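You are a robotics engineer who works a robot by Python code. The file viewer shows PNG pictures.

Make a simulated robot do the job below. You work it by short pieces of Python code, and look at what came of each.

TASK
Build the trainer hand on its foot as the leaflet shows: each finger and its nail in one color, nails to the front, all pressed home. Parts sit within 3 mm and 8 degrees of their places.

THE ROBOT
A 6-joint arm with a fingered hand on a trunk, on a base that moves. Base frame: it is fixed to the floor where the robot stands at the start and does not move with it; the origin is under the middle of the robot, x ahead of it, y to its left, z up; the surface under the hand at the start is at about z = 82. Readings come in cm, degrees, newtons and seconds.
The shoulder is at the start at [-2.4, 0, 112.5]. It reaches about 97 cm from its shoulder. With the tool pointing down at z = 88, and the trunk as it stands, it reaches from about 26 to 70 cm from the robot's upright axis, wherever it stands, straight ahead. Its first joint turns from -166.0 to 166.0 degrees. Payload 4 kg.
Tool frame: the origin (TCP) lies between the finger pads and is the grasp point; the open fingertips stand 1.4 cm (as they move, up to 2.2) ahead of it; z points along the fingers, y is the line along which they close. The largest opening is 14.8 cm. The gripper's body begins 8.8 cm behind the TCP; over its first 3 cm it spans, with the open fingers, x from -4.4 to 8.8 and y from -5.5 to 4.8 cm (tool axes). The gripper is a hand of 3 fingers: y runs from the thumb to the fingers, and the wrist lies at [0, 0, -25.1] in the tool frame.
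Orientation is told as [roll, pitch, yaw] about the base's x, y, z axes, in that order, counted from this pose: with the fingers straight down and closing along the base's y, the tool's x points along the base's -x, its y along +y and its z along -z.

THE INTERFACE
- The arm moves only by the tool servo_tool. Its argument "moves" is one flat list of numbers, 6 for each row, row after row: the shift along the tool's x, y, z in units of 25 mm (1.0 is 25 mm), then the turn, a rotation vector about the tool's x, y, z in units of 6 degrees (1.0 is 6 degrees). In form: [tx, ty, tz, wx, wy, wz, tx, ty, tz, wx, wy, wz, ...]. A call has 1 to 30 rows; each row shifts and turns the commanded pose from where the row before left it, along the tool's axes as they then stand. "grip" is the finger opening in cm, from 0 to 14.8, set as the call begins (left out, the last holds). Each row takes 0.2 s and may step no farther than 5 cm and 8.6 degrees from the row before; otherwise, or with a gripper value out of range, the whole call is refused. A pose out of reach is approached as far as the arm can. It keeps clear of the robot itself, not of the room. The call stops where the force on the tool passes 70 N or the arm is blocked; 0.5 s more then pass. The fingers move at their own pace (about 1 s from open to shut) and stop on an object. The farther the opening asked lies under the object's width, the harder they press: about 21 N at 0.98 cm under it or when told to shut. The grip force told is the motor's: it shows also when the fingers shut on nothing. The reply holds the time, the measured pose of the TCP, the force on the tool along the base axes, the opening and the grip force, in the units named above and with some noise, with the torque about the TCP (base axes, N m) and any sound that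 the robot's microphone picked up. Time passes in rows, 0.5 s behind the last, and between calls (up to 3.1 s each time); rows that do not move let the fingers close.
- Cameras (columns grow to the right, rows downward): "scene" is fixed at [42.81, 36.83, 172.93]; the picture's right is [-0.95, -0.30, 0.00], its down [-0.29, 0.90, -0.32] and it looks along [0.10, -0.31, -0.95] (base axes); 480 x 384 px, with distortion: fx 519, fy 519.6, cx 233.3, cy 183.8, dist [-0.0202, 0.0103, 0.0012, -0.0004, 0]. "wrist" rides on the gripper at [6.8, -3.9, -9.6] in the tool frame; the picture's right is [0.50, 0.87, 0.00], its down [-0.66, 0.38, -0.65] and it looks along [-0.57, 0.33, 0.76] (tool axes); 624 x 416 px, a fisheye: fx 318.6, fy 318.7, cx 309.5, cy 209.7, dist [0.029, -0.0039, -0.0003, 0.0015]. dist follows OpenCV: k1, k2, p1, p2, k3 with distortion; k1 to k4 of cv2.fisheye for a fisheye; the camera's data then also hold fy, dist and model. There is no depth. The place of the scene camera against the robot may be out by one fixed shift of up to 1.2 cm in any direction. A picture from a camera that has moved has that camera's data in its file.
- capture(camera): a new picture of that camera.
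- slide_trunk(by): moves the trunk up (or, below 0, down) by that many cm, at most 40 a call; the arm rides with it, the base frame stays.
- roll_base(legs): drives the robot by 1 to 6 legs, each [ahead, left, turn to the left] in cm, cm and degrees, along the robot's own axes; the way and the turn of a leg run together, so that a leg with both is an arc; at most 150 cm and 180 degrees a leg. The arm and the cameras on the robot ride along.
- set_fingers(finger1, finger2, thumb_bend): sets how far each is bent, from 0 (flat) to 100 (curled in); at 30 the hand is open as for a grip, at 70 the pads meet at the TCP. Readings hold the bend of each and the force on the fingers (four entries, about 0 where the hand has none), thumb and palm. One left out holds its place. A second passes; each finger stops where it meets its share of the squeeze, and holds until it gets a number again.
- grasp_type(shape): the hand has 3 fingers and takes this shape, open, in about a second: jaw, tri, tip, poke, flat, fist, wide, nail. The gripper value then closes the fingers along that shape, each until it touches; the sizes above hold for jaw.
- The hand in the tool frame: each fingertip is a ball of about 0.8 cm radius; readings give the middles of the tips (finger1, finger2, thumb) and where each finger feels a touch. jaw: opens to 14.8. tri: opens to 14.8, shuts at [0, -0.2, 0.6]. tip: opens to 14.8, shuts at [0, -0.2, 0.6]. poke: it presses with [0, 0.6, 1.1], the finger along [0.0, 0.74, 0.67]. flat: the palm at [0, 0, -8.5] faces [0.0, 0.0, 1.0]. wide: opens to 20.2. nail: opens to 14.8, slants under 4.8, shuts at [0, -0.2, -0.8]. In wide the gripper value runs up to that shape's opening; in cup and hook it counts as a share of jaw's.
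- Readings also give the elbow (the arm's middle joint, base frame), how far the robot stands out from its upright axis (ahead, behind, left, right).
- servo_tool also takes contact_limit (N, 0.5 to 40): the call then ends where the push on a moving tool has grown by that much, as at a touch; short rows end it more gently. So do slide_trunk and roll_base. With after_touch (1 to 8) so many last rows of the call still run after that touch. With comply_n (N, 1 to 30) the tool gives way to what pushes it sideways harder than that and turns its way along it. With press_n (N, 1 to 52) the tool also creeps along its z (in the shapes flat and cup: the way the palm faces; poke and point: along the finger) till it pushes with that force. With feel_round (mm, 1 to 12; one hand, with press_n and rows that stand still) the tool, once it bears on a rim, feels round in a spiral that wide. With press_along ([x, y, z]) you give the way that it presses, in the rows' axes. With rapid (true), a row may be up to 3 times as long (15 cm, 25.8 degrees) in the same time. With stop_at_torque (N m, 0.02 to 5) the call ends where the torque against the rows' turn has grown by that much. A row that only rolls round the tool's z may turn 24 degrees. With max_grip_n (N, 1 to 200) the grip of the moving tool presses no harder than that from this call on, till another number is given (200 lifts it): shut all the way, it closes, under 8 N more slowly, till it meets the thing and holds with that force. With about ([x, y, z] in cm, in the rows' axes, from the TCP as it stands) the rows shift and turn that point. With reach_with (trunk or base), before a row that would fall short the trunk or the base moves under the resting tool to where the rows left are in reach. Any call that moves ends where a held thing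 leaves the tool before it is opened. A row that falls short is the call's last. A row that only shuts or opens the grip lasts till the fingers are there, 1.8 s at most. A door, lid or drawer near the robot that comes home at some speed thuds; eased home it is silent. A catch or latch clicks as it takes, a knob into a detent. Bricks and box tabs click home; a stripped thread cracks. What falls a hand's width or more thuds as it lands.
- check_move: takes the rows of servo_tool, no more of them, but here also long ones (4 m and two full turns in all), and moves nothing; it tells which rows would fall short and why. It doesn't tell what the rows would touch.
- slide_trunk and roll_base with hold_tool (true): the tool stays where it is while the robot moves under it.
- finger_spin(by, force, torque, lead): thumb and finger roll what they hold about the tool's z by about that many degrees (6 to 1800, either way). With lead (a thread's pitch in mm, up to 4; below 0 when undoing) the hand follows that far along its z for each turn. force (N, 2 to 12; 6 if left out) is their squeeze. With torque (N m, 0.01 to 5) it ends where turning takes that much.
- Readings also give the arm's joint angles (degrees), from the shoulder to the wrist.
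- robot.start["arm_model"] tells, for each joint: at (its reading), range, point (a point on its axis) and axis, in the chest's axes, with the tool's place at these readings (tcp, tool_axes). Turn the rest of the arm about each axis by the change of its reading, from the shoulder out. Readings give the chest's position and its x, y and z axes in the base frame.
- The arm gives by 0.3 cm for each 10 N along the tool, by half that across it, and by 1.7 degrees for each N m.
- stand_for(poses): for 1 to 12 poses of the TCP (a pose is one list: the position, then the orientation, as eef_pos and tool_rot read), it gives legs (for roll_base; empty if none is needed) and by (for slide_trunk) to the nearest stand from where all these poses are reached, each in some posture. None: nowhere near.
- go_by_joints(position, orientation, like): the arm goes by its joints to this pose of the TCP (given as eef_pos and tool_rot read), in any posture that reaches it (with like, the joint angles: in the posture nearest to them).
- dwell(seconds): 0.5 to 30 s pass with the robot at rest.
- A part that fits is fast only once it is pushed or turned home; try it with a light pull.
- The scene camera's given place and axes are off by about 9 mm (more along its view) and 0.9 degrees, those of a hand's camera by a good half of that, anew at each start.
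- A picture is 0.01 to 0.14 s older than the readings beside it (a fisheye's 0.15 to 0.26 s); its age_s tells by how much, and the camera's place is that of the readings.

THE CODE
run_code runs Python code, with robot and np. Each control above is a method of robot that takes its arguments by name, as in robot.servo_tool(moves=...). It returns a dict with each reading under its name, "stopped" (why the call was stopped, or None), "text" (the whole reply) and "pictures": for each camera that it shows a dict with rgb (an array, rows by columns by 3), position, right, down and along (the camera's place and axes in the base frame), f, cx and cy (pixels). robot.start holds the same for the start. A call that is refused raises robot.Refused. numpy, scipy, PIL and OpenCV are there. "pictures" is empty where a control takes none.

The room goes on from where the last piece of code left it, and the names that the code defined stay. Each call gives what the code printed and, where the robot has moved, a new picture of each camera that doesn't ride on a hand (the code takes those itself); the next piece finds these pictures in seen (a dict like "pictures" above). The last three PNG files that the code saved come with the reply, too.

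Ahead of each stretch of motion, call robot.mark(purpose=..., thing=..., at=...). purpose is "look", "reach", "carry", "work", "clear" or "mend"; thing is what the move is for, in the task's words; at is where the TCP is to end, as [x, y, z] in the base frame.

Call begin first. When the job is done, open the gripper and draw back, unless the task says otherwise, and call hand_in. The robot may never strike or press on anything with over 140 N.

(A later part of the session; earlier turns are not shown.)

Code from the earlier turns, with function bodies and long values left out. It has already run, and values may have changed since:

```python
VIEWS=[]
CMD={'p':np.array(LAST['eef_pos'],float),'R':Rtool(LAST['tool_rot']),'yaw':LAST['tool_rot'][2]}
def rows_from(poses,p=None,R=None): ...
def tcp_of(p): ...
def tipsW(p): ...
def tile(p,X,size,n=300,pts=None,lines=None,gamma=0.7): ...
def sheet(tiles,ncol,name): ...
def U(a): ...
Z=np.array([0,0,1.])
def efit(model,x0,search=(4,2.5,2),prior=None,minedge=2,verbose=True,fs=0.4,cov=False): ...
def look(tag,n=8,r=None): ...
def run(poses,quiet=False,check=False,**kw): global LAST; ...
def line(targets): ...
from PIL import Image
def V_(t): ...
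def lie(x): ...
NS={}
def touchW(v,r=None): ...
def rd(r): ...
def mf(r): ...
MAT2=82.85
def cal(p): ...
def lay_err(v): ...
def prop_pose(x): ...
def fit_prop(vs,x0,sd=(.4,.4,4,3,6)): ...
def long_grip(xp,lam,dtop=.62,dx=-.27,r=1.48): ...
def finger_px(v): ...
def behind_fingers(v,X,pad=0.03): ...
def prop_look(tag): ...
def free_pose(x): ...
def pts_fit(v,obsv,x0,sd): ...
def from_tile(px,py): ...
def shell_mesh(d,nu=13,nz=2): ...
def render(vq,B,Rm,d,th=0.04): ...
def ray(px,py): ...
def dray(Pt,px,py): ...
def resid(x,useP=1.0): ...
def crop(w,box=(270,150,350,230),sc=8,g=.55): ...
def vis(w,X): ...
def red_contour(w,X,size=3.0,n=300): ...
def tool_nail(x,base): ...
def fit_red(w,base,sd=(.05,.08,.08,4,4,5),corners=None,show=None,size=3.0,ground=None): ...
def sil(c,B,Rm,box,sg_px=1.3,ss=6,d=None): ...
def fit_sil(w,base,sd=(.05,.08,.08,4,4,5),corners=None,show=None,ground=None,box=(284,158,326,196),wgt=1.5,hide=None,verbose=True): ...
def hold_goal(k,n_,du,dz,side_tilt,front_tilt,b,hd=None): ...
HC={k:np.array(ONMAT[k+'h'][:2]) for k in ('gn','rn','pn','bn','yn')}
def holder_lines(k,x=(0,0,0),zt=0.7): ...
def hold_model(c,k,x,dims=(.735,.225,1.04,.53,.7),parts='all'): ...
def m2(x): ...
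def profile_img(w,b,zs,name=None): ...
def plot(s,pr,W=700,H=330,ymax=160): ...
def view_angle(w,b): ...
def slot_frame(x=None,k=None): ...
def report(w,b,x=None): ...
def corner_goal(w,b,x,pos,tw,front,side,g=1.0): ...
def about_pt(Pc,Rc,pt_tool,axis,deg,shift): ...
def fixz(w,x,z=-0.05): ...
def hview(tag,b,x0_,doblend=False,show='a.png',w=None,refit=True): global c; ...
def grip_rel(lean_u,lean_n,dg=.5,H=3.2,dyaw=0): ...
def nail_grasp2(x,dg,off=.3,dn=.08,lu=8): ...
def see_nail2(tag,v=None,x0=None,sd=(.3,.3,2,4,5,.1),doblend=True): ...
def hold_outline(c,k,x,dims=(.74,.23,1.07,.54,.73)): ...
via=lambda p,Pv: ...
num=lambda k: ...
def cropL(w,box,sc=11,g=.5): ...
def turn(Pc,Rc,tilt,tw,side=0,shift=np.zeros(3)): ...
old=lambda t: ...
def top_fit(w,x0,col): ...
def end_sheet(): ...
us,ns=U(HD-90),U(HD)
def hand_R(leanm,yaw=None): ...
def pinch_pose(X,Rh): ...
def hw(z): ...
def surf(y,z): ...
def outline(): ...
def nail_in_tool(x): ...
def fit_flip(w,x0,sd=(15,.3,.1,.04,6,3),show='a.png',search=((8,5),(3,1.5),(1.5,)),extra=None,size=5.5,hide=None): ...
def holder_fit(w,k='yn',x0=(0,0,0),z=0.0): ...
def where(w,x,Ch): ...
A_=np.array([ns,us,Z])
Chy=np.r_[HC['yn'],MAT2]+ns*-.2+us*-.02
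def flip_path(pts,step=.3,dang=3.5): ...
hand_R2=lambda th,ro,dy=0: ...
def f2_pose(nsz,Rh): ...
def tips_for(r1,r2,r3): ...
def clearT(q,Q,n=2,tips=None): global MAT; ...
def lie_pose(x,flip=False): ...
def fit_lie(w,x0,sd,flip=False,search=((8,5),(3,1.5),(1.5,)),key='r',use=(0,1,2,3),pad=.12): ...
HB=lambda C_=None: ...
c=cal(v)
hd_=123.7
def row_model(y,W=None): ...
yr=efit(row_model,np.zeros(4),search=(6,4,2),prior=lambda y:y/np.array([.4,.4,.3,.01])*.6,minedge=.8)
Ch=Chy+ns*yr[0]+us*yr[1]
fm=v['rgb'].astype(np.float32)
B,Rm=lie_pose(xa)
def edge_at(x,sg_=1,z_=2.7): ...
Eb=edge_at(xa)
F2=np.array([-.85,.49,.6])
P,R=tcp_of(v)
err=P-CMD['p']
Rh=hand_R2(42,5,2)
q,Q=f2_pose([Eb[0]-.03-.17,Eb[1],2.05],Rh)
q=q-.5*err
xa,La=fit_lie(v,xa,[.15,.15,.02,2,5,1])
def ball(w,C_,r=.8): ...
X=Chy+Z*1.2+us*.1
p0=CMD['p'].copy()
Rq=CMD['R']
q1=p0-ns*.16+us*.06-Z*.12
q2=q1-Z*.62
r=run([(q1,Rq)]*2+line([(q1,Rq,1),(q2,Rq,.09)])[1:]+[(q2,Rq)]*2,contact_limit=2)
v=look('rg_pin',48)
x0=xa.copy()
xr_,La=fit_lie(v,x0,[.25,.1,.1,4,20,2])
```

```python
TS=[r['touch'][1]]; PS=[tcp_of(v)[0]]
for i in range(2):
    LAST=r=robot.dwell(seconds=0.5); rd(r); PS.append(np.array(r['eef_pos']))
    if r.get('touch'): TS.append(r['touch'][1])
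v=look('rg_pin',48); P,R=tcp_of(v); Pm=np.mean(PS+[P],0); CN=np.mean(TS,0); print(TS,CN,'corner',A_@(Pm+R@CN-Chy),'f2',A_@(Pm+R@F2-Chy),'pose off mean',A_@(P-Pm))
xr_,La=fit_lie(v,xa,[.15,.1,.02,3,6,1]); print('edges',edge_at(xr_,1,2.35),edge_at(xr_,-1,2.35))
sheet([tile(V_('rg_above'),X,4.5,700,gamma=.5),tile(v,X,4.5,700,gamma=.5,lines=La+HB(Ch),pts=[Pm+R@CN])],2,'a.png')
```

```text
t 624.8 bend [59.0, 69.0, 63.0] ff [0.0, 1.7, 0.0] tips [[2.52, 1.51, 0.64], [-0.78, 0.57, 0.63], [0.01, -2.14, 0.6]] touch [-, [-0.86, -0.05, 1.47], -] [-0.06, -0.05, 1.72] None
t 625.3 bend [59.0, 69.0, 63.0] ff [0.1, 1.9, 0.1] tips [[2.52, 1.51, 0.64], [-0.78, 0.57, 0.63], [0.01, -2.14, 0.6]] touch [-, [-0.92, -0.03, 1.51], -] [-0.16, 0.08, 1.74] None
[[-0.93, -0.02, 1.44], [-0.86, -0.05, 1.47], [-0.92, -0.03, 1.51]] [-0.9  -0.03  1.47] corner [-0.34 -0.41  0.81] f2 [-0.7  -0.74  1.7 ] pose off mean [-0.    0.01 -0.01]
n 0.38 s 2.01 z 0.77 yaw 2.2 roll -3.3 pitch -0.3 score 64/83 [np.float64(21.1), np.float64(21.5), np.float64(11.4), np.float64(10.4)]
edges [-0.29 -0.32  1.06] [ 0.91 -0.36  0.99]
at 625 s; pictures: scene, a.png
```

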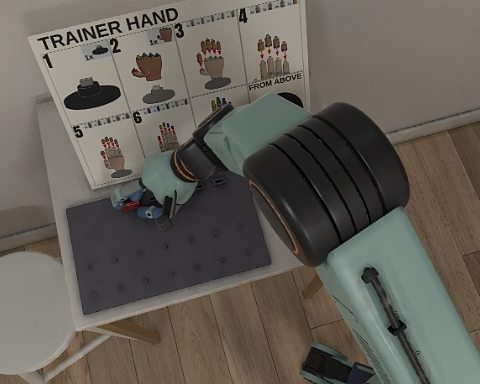

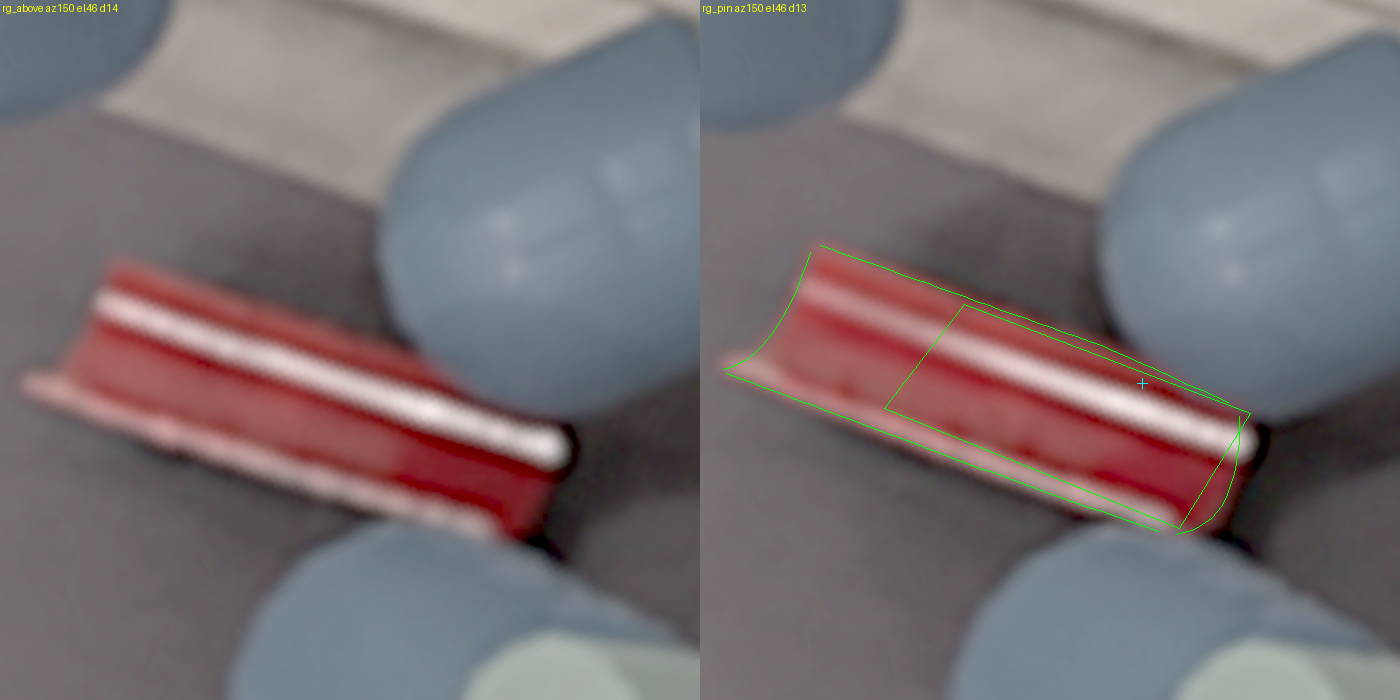

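```python
import inspect
w=look('rn_now',24)
X=Chy+np.array([0.3,0.3,1.0])@A_
B,Rm=lie_pose(xr_)
Ls=[L@Rm.T+B for L in outline()]
sheet([tile(w,X,6,750,gamma=.55),tile(w,X,6,750,gamma=.55,lines=Ls+[ball(w,t) for t in tipsW(w)])],2,'a.png')
Image.fromarray(w['rgb']).resize((1248,832),Image.BICUBIC).save('b.png')
print(A_@(tipsW(w)-Chy).T)
print(LAST['text'])
```

```text
[[ 0.48 -0.72  1.93]
 [ 1.8  -0.64 -1.31]
 [ 3.85  1.74  1.04]]
clock: 625.3
eef_pos: [68.87, 15.0, 85.25]
tool_rot: [29.4, 31.2, -102.9]
contact_force: [-0.3, -1.1, 1.8]
mean force: [-0.16, 0.08, 1.74]
ft_torque: [-0.02, -0.03, -0.02]
opening: 2.87
grasp_force: 1.1
shape: fingers
bend: [59.0, 69.0, 63.0]
finger forces: [0.1, 1.9, 0.0, 0.0, 0.1, 0.1]
fingertips: [[2.52, 1.51, 0.64], [-0.78, 0.57, 0.63], [0.01, -2.14, 0.6]]
touch: [-, [-0.92, -0.03, 1.51], -]
joint angles: [35.4, 45.5, 0.0, 100.9, 81.0, 43.4, -87.6]
elbow: [40.67, 20.65, 132.72]
trunk travel left (down, up): [-27.5, 4.2]
robot x, y, heading: [17.76, 39.42, -4.1]
stands out: [56.1, 27.8, 34.4, 36.0]
chest position: [12.13, 39.79, 112.92]
chest axes: [[0.9886, -0.0717, -0.1321], [0.0723, 0.9974, 0.0], [0.1318, -0.0095, 0.9912]]
stops so far: 1
at 625 s; pictures: a.png, b.png
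```

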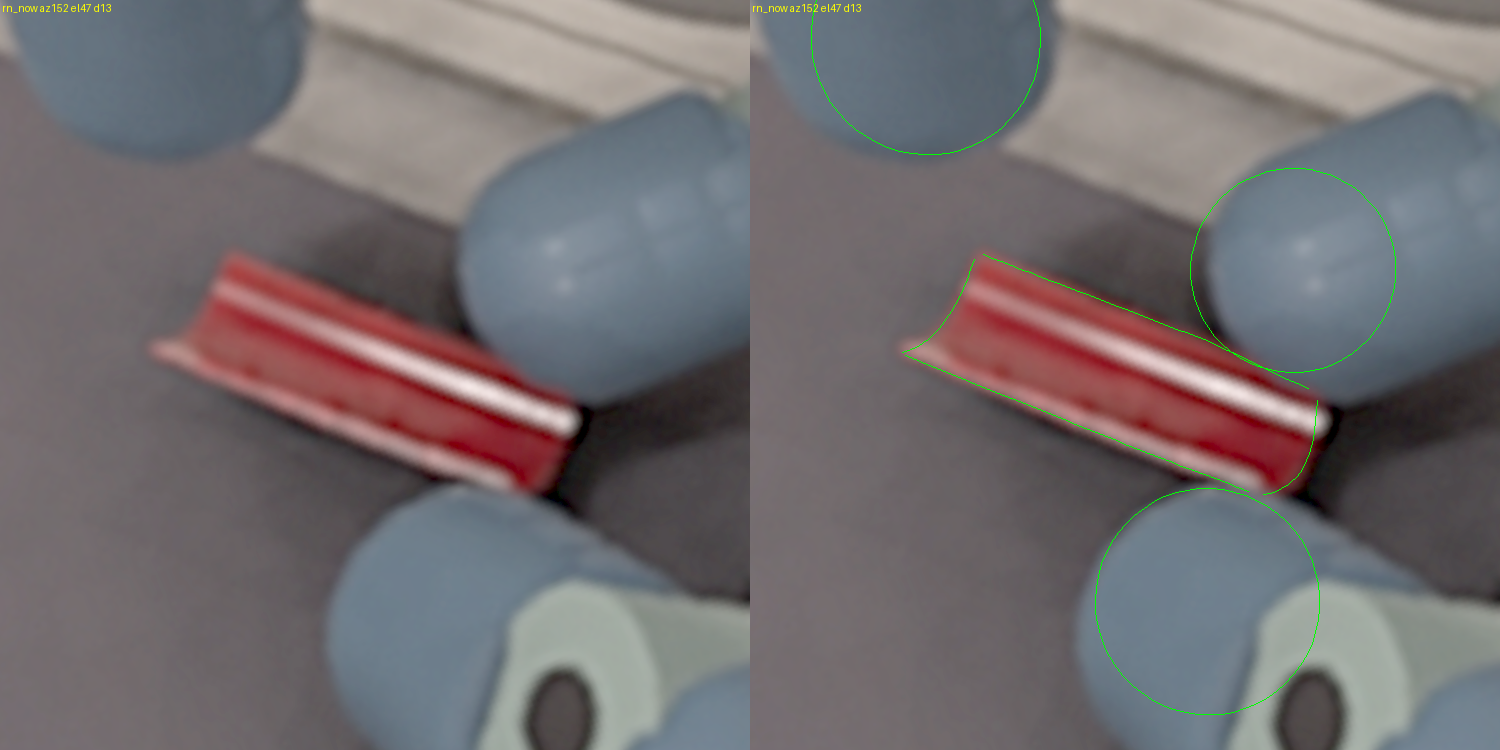

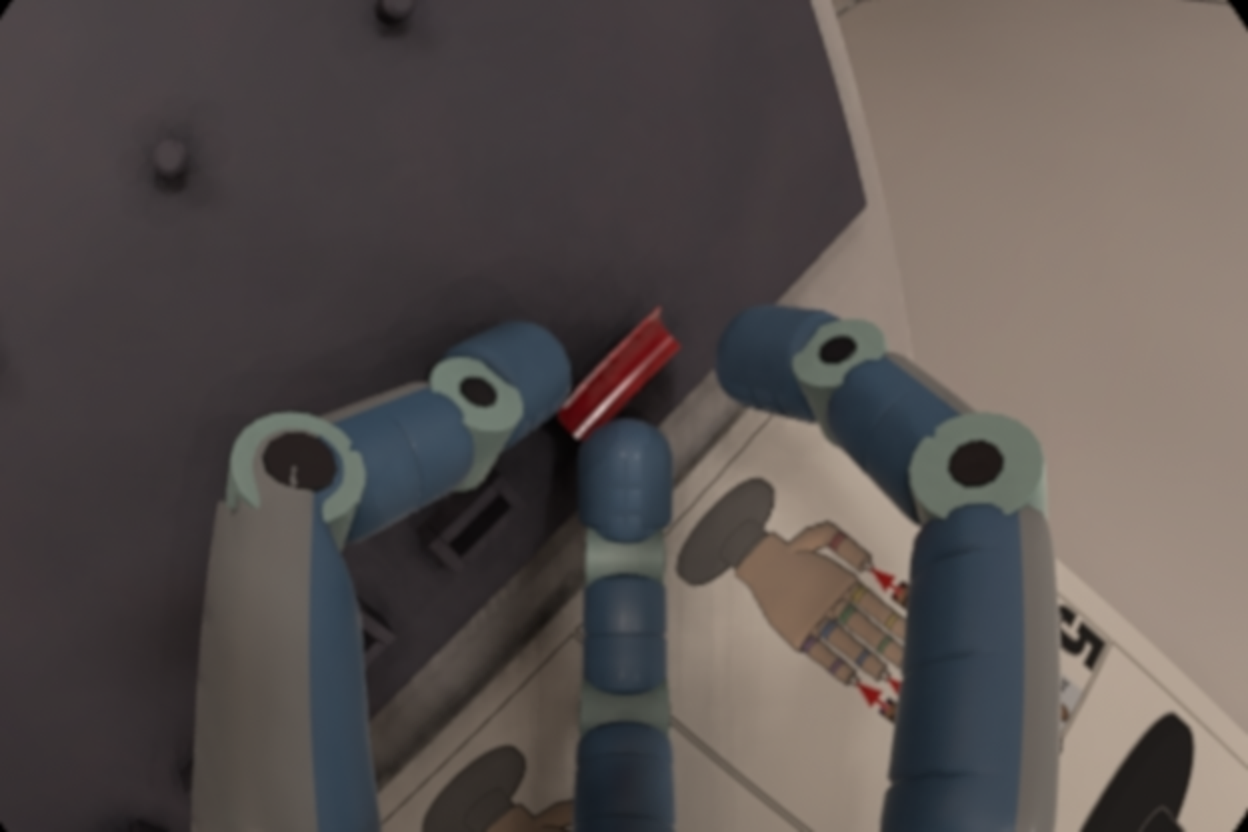

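```python
x_,Ls=fit_lie(w,xr_,(.1,.1,.03,2,4,1))
P,R=tcp_of(w)
CN=np.array([-.90,-.03,1.47])
print('corner',A_@(P+R@CN-Chy),'cmd',A_@(CMD['p']+CMD['R']@CN-Chy))
for xx in (xr_,x_):
    for z_ in (2.2,2.45,2.7,3.0):
        print(z_,edge_at(xx,1,z_),edge_at(xx,-1,z_))
print('tool axes in holder frame\n',A_@R)
for k in ('sil_nail','NW','HB'): print(k,globals().get(k))
```

```text
n 0.39 s 2.01 z 0.78 yaw 2.2 roll -2.9 pitch -0.4 score 65/83 [np.float64(21.1), np.float64(21.4), np.float64(11.7), np.float64(10.4)]
corner [-0.34 -0.4   0.8 ] cmd [-0.29 -0.32  0.79]
2.2 [-0.29 -0.17  1.07] [ 0.92 -0.21  1.  ]
2.45 [-0.29 -0.42  1.06] [ 0.9  -0.46  0.99]
2.7 [-0.28 -0.67  1.04] [ 0.87 -0.71  0.97]
3.0 [-0.28 -0.97  1.02] [ 0.84 -1.01  0.96]
2.2 [-0.29 -0.17  1.07] [ 0.93 -0.21  1.01]
2.45 [-0.29 -0.42  1.06] [ 0.9  -0.46  1.  ]
2.7 [-0.28 -0.67  1.04] [ 0.87 -0.71  0.98]
3.0 [-0.28 -0.97  1.02] [ 0.84 -1.01  0.96]
tool axes in holder frame
 [[ 0.59 -0.8  -0.04]
 [ 0.62  0.42  0.67]
 [ 0.52  0.42 -0.74]]
sil_nail <function sil at 0x7f74147aaf20>
NW 1.17
HB <function <lambda> at 0x7f7414345440>
at 625 s; pictures: none, as the robot has not moved
```

```python
Rc=CMD['R'].copy(); p0=CMD['p'].copy()
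q1=p0+Z*.45; q2=q1+ns*.17
robot.mark(purpose='mend',thing='red nail',at=(q2-Z*.45).tolist())
r=run(line([(q1,Rc,.23),(q2,Rc,.17)])+[(q2,Rc)]*2,quiet=True); rd(r)
w=look('rn_over',24); P,R=tcp_of(w)
print('corner',A_@(P+R@CN-Chy),'cmd',A_@(CMD['p']+CMD['R']@CN-Chy)); print((A_@(tipsW(w)-Chy).T).T)
x_,Ls=fit_lie(w,xr_,(.1,.1,.03,2,4,1)); print(edge_at(x_,1,2.4))
X=Chy+np.array([0.3,0.3,1.0])@A_
sheet([tile(w,X,6,750,gamma=.55),tile(w,X,6,750,gamma=.55,lines=Ls+[ball(w,t) for t in tipsW(w)])],2,'a.png')
```

```text
t 626.4 bend [59.0, 69.0, 63.0] ff [0.1, 0.1, 0.0] tips [[2.52, 1.51, 0.64], [-0.86, 0.53, 0.71], [0.01, -2.14, 0.6]] touch None [-0.1, 0.11, -0.08] None
corner [-0.1  -0.41  1.11] cmd [-0.12 -0.32  1.24]
[[ 0.72  1.79  4.15]
 [-0.49 -0.66  1.93]
 [ 2.17 -1.32  1.35]]
n 0.43 s 1.91 z 0.76 yaw 2.3 roll -2.8 pitch -0.1 score 62/80 [np.float64(19.7), np.float64(21.0), np.float64(11.8), np.float64(9.9)]
[-0.25 -0.46  1.06]
at 626 s; pictures: scene, a.png
```

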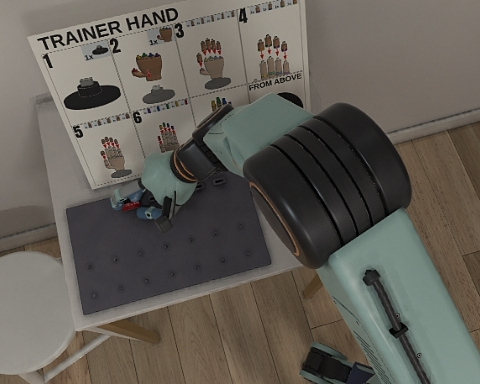

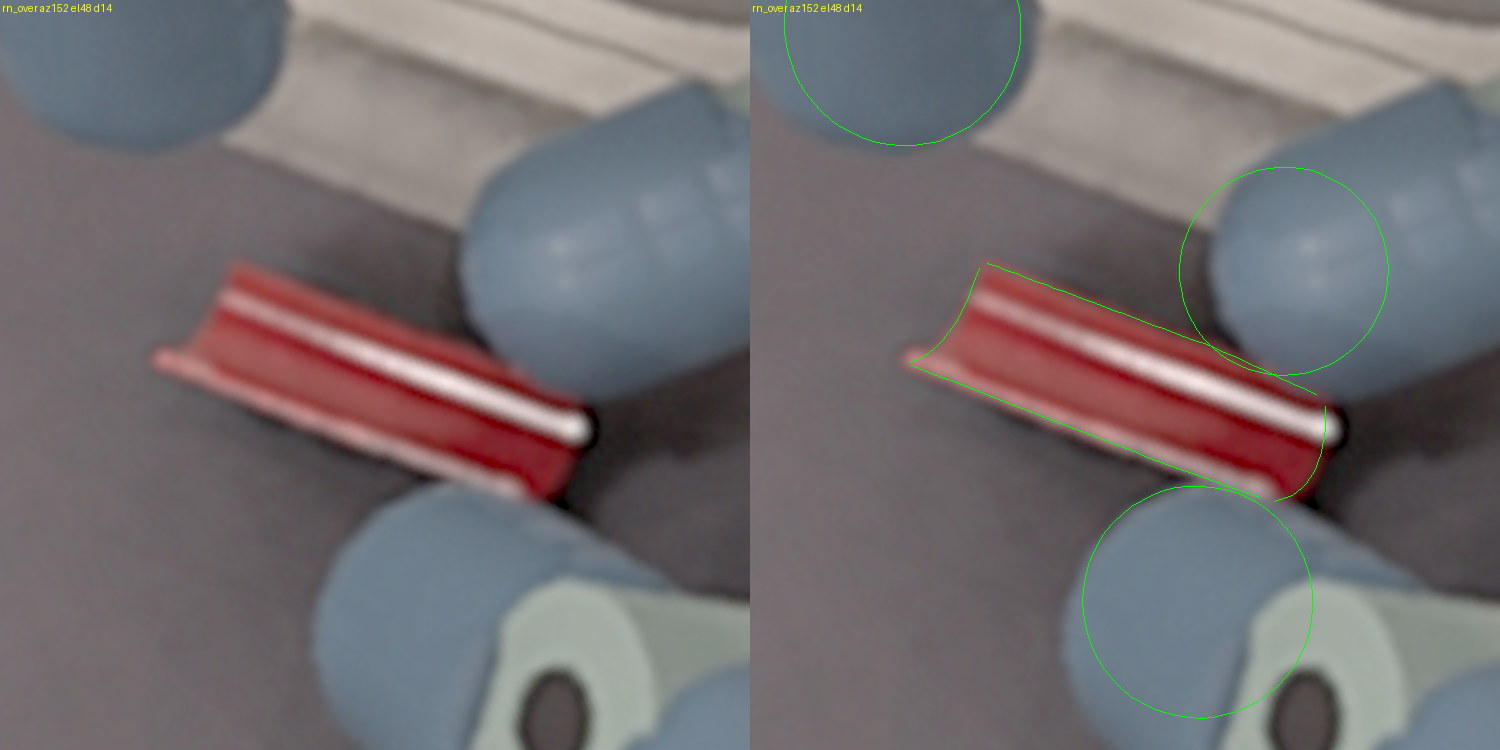

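```python
q=CMD['p']-Z*.42-ns*.03
r=run(line([(q,Rc,.11)])+[(q,Rc)]*2,contact_limit=2,quiet=True); rd(r)
w=look('rn_rock',24); P,R=tcp_of(w)
print('corner',A_@(P+R@CN-Chy),'cmd',A_@(CMD['p']+CMD['R']@CN-Chy)); print((A_@(tipsW(w)-Chy).T).T)
try: print('touch',(A_@(touchW(w)-Chy).T).T)
except Exception as e: print('no touch')
best=None
for ro in (0,15,30):
    x0=xr_.copy(); x0[4]=ro; x0[0]-=ro/30*.05; x0[2]+=ro/30*.06
    x_,Ls=fit_lie(w,x0,(.12,.12,.05,3,10,1))
print(edge_at(x_,1,2.4),edge_at(x_,-1,2.4))
sheet([tile(w,X,6,750,gamma=.55),tile(w,X,6,750,gamma=.55,lines=Ls+[ball(w,t) for t in tipsW(w)])],2,'a.png')
```

```text
t 627.9 bend [59.0, 70.0, 63.0] ff [0.0, 1.7, 0.1] tips [[2.52, 1.51, 0.64], [-0.79, 0.48, 0.48], [0.01, -2.14, 0.6]] touch [-, [-0.92, -0.02, 1.46], -] [0.21, 0.13, 0.99] None
corner [-0.08 -0.39  0.68] cmd [-0.15 -0.32  0.82]
[[ 0.73  1.81  3.72]
 [-0.39 -0.77  1.69]
 [ 2.19 -1.29  0.92]]
touch [[-0.1  -0.4   0.68]]
n 0.43 s 1.97 z 0.75 yaw 0.1 roll 8.5 pitch 0.1 score 67/87 [np.float64(16.7), np.float64(29.5), np.float64(7.7), np.float64(12.7)]
n 0.44 s 1.97 z 0.77 yaw -0.0 roll 8.7 pitch 0.2 score 67/87 [np.float64(16.7), np.float64(29.5), np.float64(7.7), np.float64(12.7)]
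n 0.46 s 1.96 z 0.80 yaw -0.1 roll 8.9 pitch 0.2 score 67/87 [np.float64(16.7), np.float64(29.5), np.float64(7.7), np.float64(12.7)]
[-0.17 -0.44  0.98] [ 1.01 -0.44  1.16]
at 628 s; pictures: scene, a.png
```

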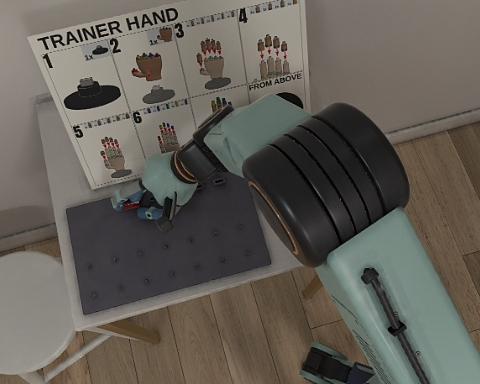

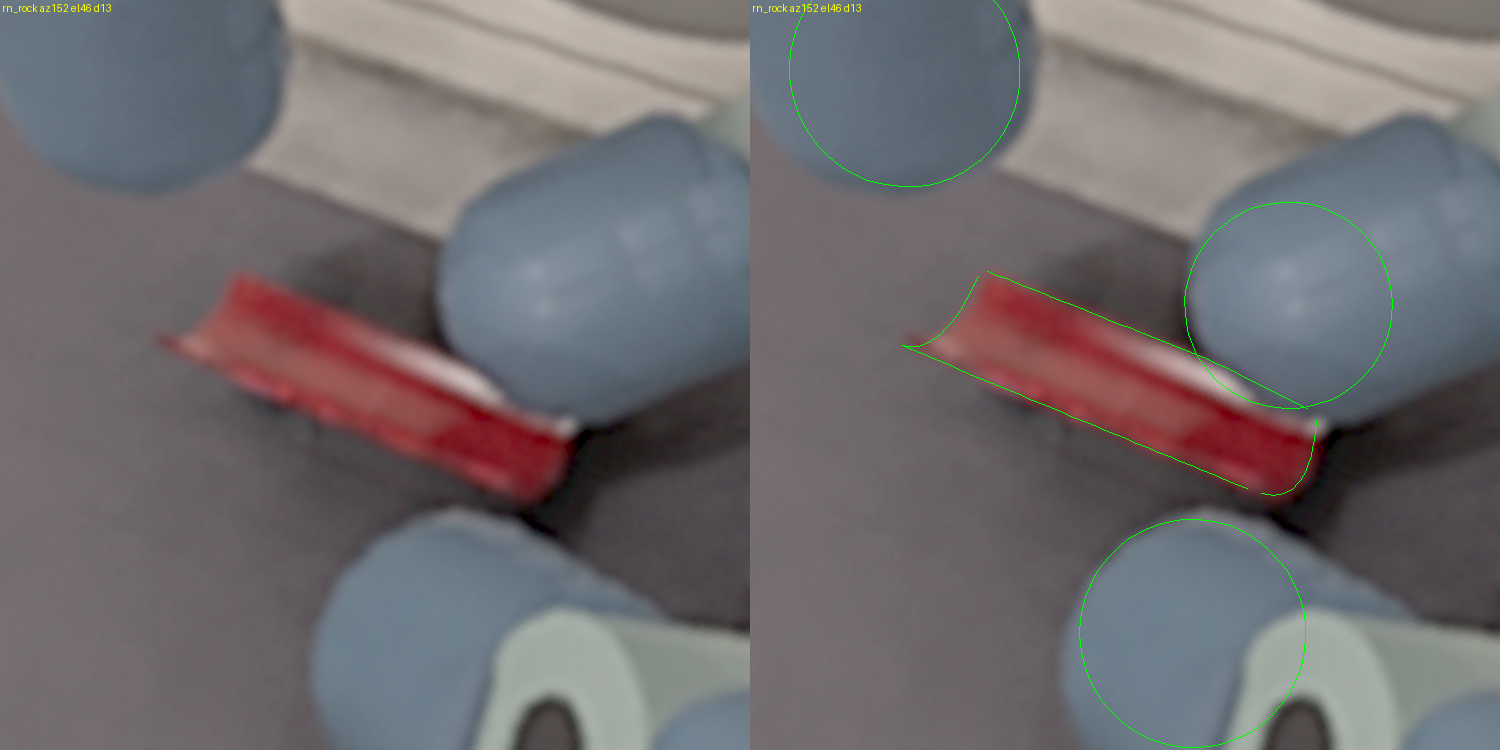

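```python
r_=robot.capture(camera='wrist'); print(r_.keys()); print(r_['text'])
print(LAST['text'])
ws=[v for v in VIEWS if v['tag'] in('rn_now','rn_over','rn_rock')]
X2=Chy+np.array([0.2,-0.3,1.0])@A_
sheet([tile(v,X2,3.6,600,gamma=.45) for v in ws],3,'a.png')
```

```text
dict_keys(['stopped', 'text', 'taken', 'pictures'])
taken
clock: 627.9
eef_pos: [68.79, 15.29, 85.04]
tool_rot: [29.4, 31.3, -102.9]
contact_force: [-0.2, 0.9, 2.1]
mean force: [0.21, 0.13, 0.99]
ft_torque: [-0.02, -0.03, 0.02]
opening: 2.81
grasp_force: 0.6
shape: fingers
bend: [59.0, 70.0, 63.0]
finger forces: [0.0, 1.7, 0.0, 0.1, 0.1, 0.0]
fingertips: [[2.52, 1.51, 0.64], [-0.79, 0.48, 0.48], [0.01, -2.14, 0.6]]
touch: [-, [-0.92, -0.02, 1.46], -]
joint angles: [35.3, 45.4, 0.0, 101.2, 81.4, 43.4, -87.9]
elbow: [40.74, 20.64, 132.82]
joints allow a turn about the tool's z of: [260.0, -80.0]
trunk travel left (down, up): [-27.5, 4.2]
robot x, y, heading: [17.76, 39.42, -4.1]
stands out: [56.0, 27.8, 34.4, 35.9]
chest position: [12.14, 39.79, 112.92]
chest axes: [[0.9886, -0.0717, -0.1322], [0.0723, 0.9974, -0.0001], [0.1318, -0.0095, 0.9912]]
stops so far: 1
at 628 s; pictures: a.png
```

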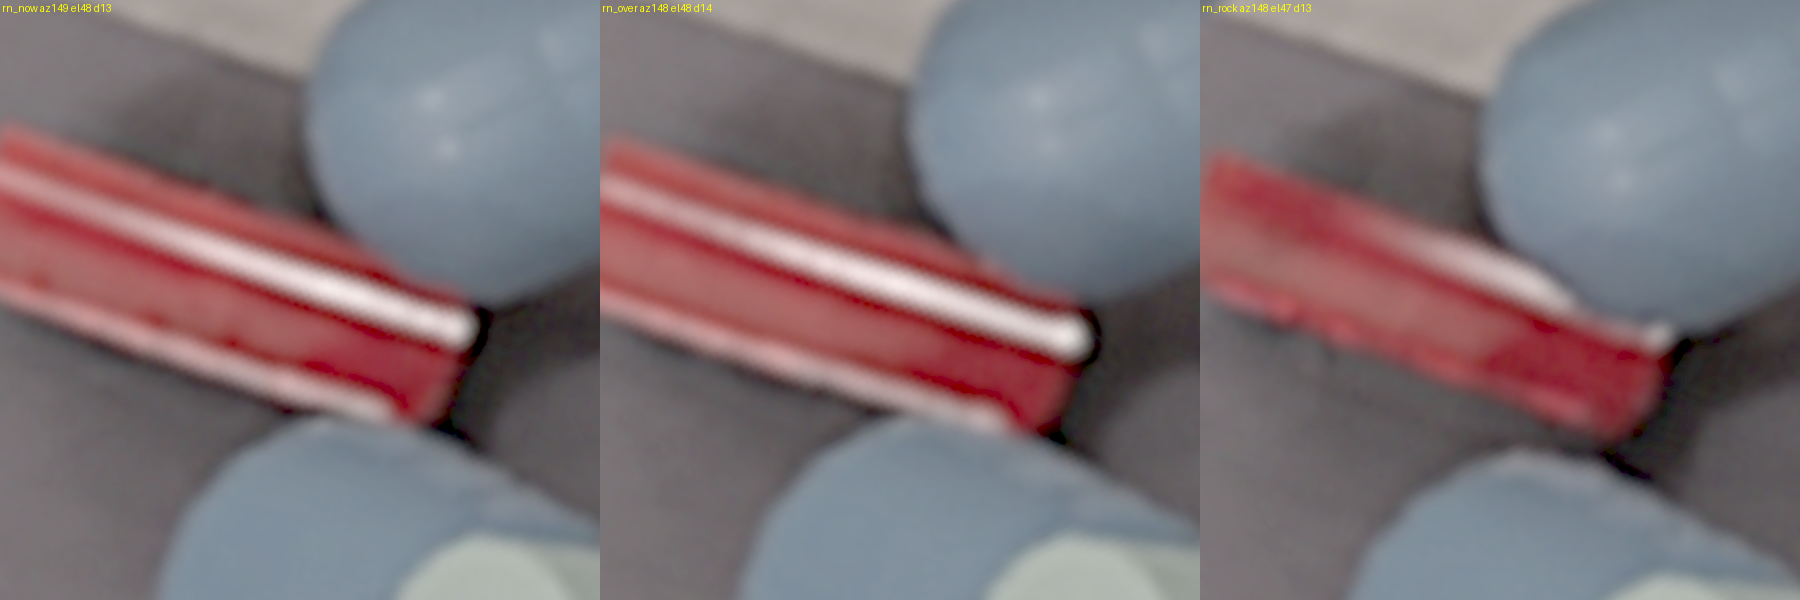

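```python
for i in range(2):
    LAST=r=robot.dwell(seconds=1.5); rd(r); print(A_@mf(r))
w=look('rn_rock2',32); P,R=tcp_of(w)
print('corner',A_@(P+R@CN-Chy)); print((A_@(tipsW(w)-Chy).T).T); print('touch',(A_@(touchW(w)-Chy).T).T)
x0=xr_.copy(); x0[4]=10
x_,Ls=fit_lie(w,x0,(.12,.12,.03,3,10,1))
sheet([tile(w,X,5,750,gamma=.4),tile(w,X,5,750,gamma=.4,lines=Ls+[it[1] for it in hold_outline(cal(w),'yn',np.r_[(Chy-np.r_[HC['yn'][:2],MAT2])@U(NS['yn'][2]),(Chy-np.r_[HC['yn'][:2],MAT2])@U(NS['yn'][2]-90),0,0])])],2,'a.png')
```

```text
t 629.4 bend [59.0, 69.0, 63.0] ff [0.1, 1.9, 0.0] tips [[2.52, 1.51, 0.64], [-0.7, 0.53, 0.57], [0.03, -2.0, 0.58]] touch [-, [-0.9, -0.01, 1.52], -] [0.44, 0.71, 1.72] None
[0.35 0.76 1.72]
t 630.9 bend [59.0, 69.0, 63.0] ff [0.0, 1.9, 0.1] tips [[2.52, 1.51, 0.64], [-0.79, 0.48, 0.53], [0.03, -2.0, 0.58]] touch [-, [-0.88, 0.01, 1.37], -] [0.49, 0.46, 1.97] None
[0.12 0.66 1.97]
corner [-0.07 -0.39  0.69]
[[ 0.75  1.81  3.73]
 [-0.38 -0.73  1.66]
 [ 2.1  -1.24  1.01]]
touch [[-0.09 -0.43  0.79]]
n 0.43 s 1.97 z 0.77 yaw -0.0 roll 9.7 pitch -0.1 score 66/87 [np.float64(16.6), np.float64(30.0), np.float64(6.7), np.float64(12.5)]
at 631 s; pictures: scene, a.png
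```

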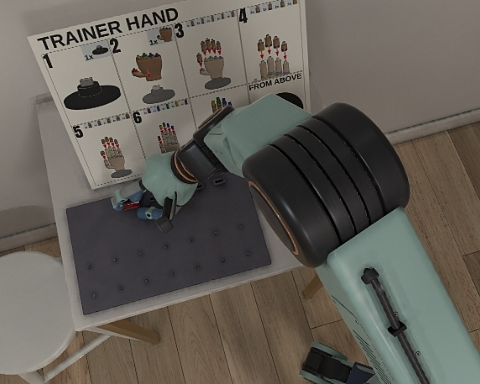

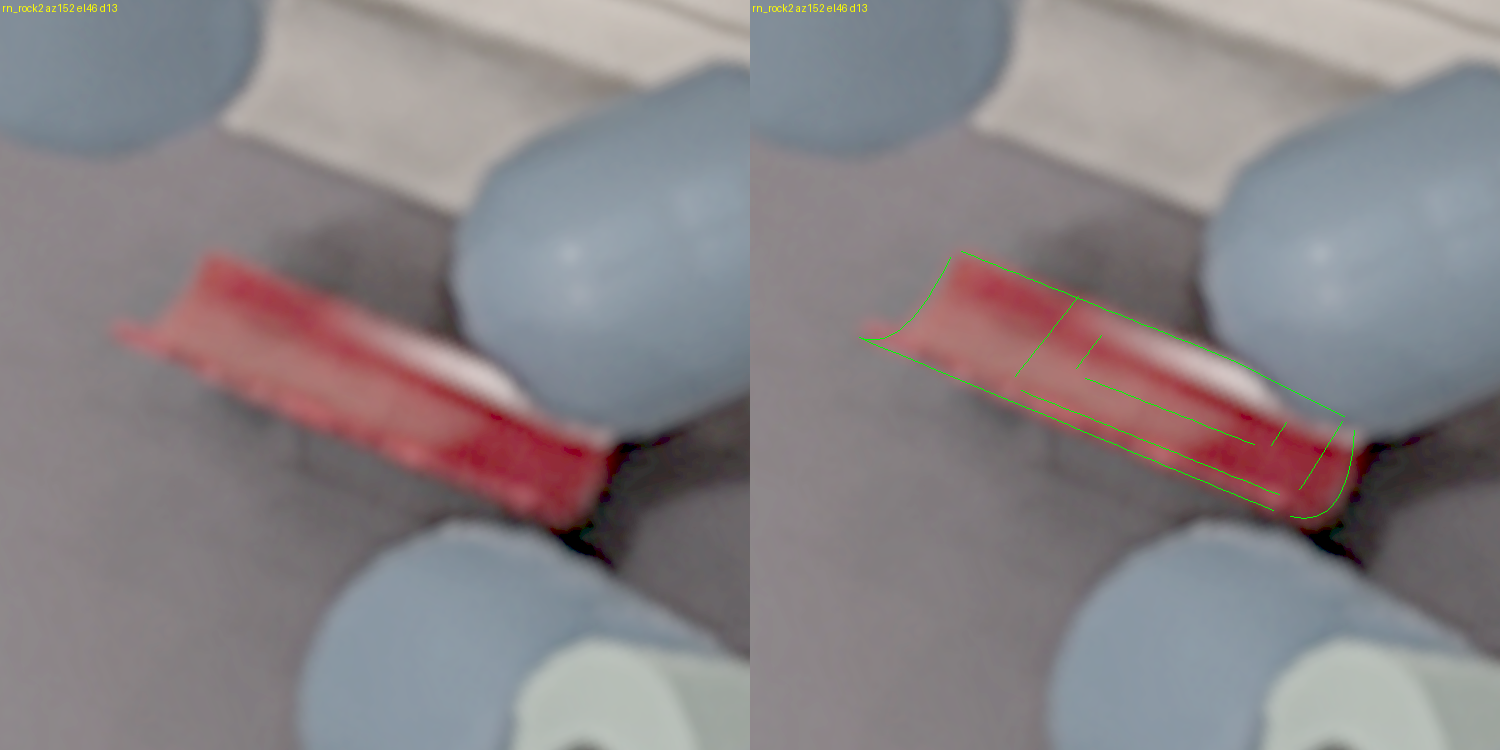

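```python
def st(w,fit=True,x0=None,sd=(.12,.12,.04,3,10,1.5),size=5,show='a.png',gam=.5):
    P,R=tcp_of(w); print('corner',A_@(P+R@CN-Chy),'tips',(A_@(tipsW(w)-Chy).T).T.tolist() if 0 else np.round((A_@(tipsW(w)-Chy).T).T,2).tolist())
    try: print('touch',np.round((A_@(touchW(w)-Chy).T).T,2).tolist())
    except Exception as e: print('no touch')
    x_,Ls=fit_lie(w,x0,sd) if fit else (None,[])
    if fit: print('edges',edge_at(x_,1,2.6),edge_at(x_,-1,2.6))
    X=Chy+np.array([0.3,0.1,1.1])@A_
    sheet([tile(w,X,size,750,gamma=gam),tile(w,X,size,750,gamma=gam,lines=Ls+[ball(w,t) for t in tipsW(w)])],2,show); return x_
Pn,Rn=about_pt(CMD['p'],CMD['R'],CN,np.cross(Z,ns),8,Z*.03)
print('lean dir',-(A_@Rn)[:,2],clearT(Pn,Rn,3,tips=tips_for(2.94,.9,1.72)))
P,R=tcp_of(w); Pa,Ra=about_pt(P,R,CN,np.cross(Z,ns),8,Z*.03)
for rr in (2.05,1.72,1.4,1.1,.85):
    T=np.array([0,-rr,.6]); print(rr,A_@(Pa+Ra@T-Chy),A_@(Pa+Ra@(T+[-.52,.2,.87])-Chy))
print(robot.check_move(moves=rows_from(line([(Pn,Rn,.3)])))['text'])
```

```text
lean dir [ 0.14 -0.67  0.73] [('ynh', 0.13), ('mat', 0.18), ('bnh', 1.27)]
2.05 [ 2.14 -1.26  0.68] [ 1.52 -0.92 -0.07]
1.72 [ 1.89 -1.12  0.86] [ 1.28 -0.78  0.1 ]
1.4 [ 1.66 -0.99  1.02] [ 1.04 -0.65  0.27]
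1.1 [ 1.44 -0.86  1.18] [ 0.82 -0.52  0.43]
0.85 [ 1.25 -0.76  1.31] [ 0.64 -0.41  0.56]
every row is in reach
fingertips at the last pose, as now bent (base frame): [[70.6, 17.1, 86.5], [69.2, 14.6, 84.6], [67.5, 16.3, 83.6]]
at 631 s; pictures: scene
```

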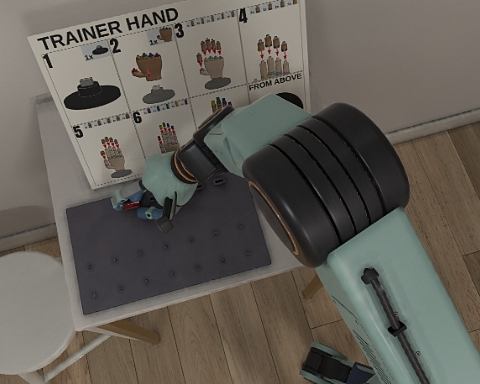

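```python
robot.mark(purpose='mend',thing='red nail',at=Pn.tolist())
LAST=r=robot.set_fingers(thumb_bend=65); rd(r)
Pn,Rn=about_pt(CMD['p'],CMD['R'],CN,np.cross(Z,ns),8,Z*.06+us*.15)
poses=[about_pt(CMD['p'],CMD['R'],CN,np.cross(Z,ns),8*f,(Z*.06+us*.15)*f) for f in (.15,.4,.65,.88,1)]
r=run(poses+[poses[-1]]*3,quiet=True); rd(r)
w=look('rn_lean',24); x1_=st(w,x0=x_)
```

```text
t 631.8 bend [59.0, 69.0, 65.0] ff [0.0, 1.8, 0.1] tips [[2.52, 1.51, 0.64], [-0.79, 0.48, 0.53], [-0.01, -1.73, 0.68]] touch [-, [-0.9, -0.03, 1.38], -] [0.38, 0.85, 1.86] None
t 633.5 bend [59.0, 69.0, 65.0] ff [0.0, 2.2, 0.2] tips [[2.52, 1.51, 0.64], [-0.92, 0.53, 0.58], [-0.01, -1.73, 0.68]] touch [-, [-1.0, -0.01, 1.49], -] [-0.76, -0.57, 1.87] None
corner [-0.18 -0.26  0.86] tips [[1.06, 1.91, 3.77], [-0.48, -0.64, 1.8], [1.77, -0.96, 0.92]]
touch [[-0.26, -0.3, 0.81]]
n 0.34 s 1.94 z 0.79 yaw 1.2 roll 7.0 pitch 0.0 score 46/72 [np.float64(15.3), np.float64(19.0), np.float64(3.5), np.float64(7.8)]
edges [-0.33 -0.65  0.97] [ 0.83 -0.67  1.12]
at 634 s; pictures: scene, a.png
```

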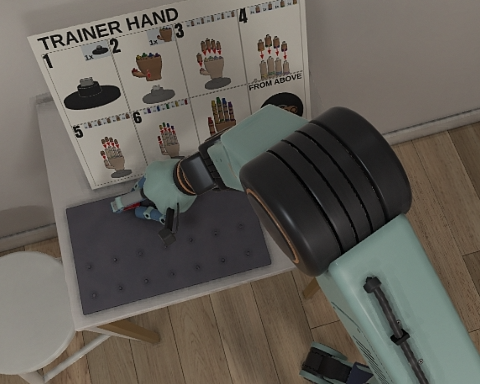

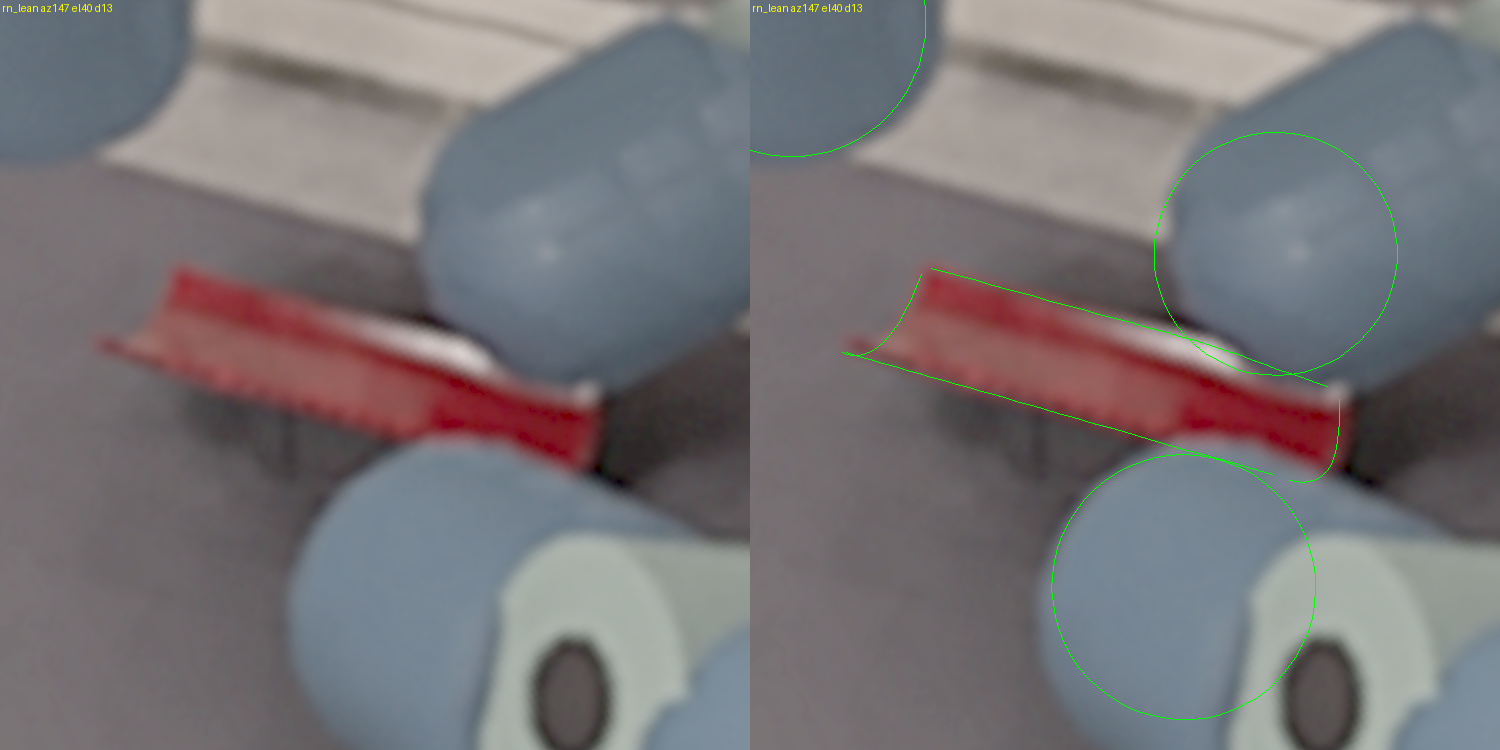

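```python
LAST=r=robot.set_fingers(thumb_bend=66.3); rd(r)
w=look('rn_t1',24); x0=x1_.copy(); x0[4]+=5; x2_=st(w,x0=x0,sd=(.15,.12,.05,4,12,2))
```

```text
t 634.4 bend [59.0, 69.0, 66.0] ff [0.0, 2.4, 0.0] tips [[2.52, 1.51, 0.64], [-0.92, 0.53, 0.58], [0.02, -1.42, 0.6]] touch [-, [-0.99, -0.04, 1.47], -] [-0.64, -0.38, 2.43] None
corner [-0.18 -0.27  0.85] tips [[1.06, 1.91, 3.77], [-0.48, -0.64, 1.79], [1.58, -0.87, 1.15]]
touch [[-0.23, -0.33, 0.81]]
n 0.34 s 1.93 z 0.82 yaw 2.1 roll 13.4 pitch -0.8 score 35/61 [np.float64(17.0), np.float64(15.4), np.float64(0.8), np.float64(1.9)]
edges [-0.38 -0.65  0.9 ] [ 0.75 -0.69  1.17]
at 634 s; pictures: scene, a.png
```

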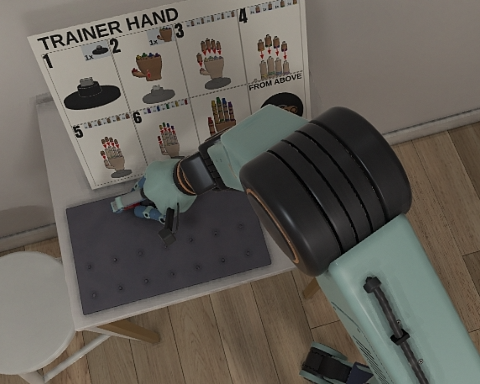

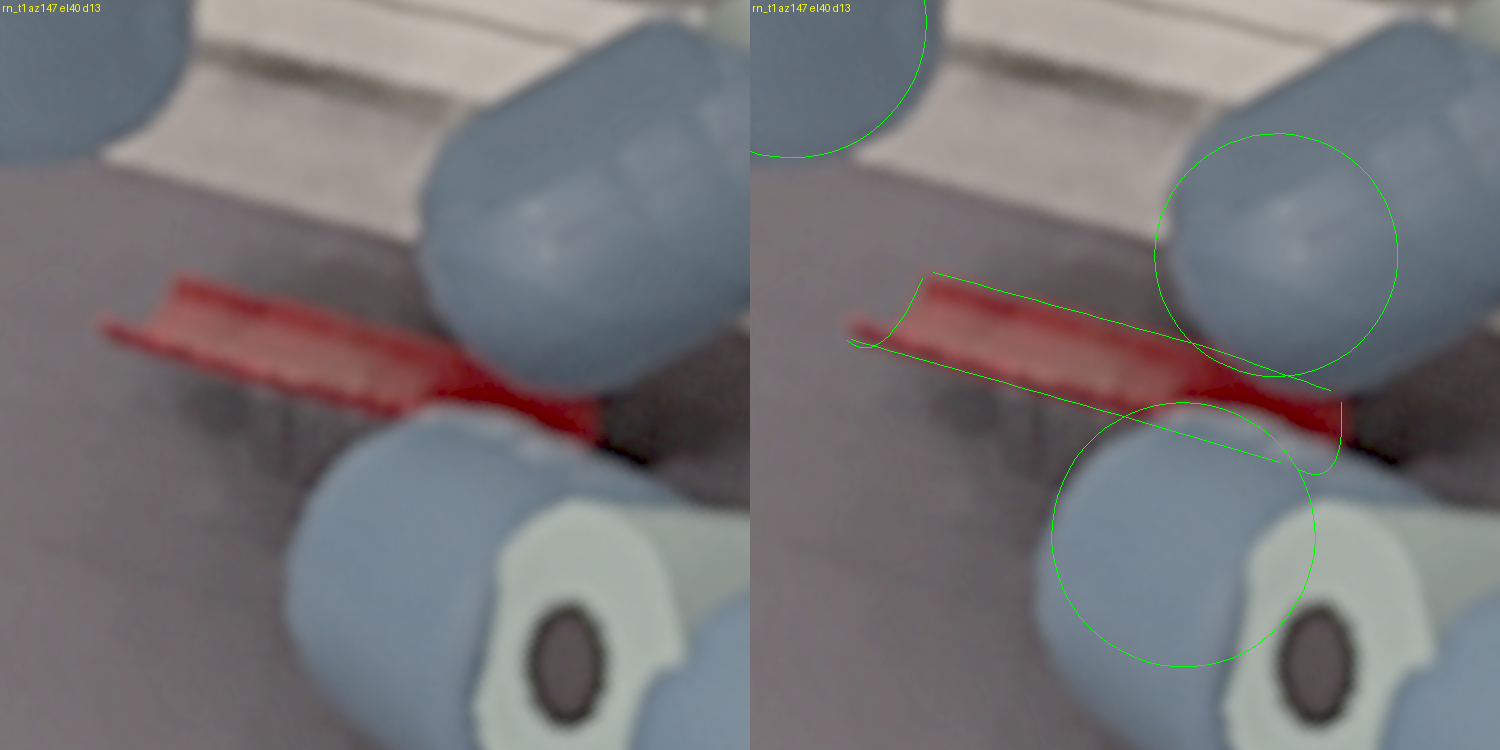

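```python
LAST=r=robot.set_fingers(thumb_bend=67.8); rd(r)
w=look('rn_t2',24); x0=x2_.copy(); x0[4]+=15; x0[2]+=.1; x3_=st(w,x0=x0,sd=(.15,.12,.1,4,12,2))
```

```text
t 635.3 bend [59.0, 69.0, 67.0] ff [0.0, 1.9, 0.0] tips [[2.52, 1.51, 0.64], [-0.92, 0.53, 0.58], [-0.02, -1.43, 0.54]] touch [-, [-1.03, 0.1, 1.42], -] [-0.47, -0.98, 2.03] None
corner [-0.17 -0.26  0.84] tips [[1.06, 1.92, 3.76], [-0.48, -0.63, 1.78], [1.57, -0.93, 1.16]]
touch [[-0.35, -0.32, 0.89]]
n 0.54 s 1.89 z 0.90 yaw 6.1 roll 13.1 pitch -0.1 score 36/63 [np.float64(16.8), np.float64(16.1), np.float64(2.1), np.float64(1.5)]
edges [-0.36 -0.63  1.02] [ 0.77 -0.75  1.28]
at 635 s; pictures: scene, a.png
```

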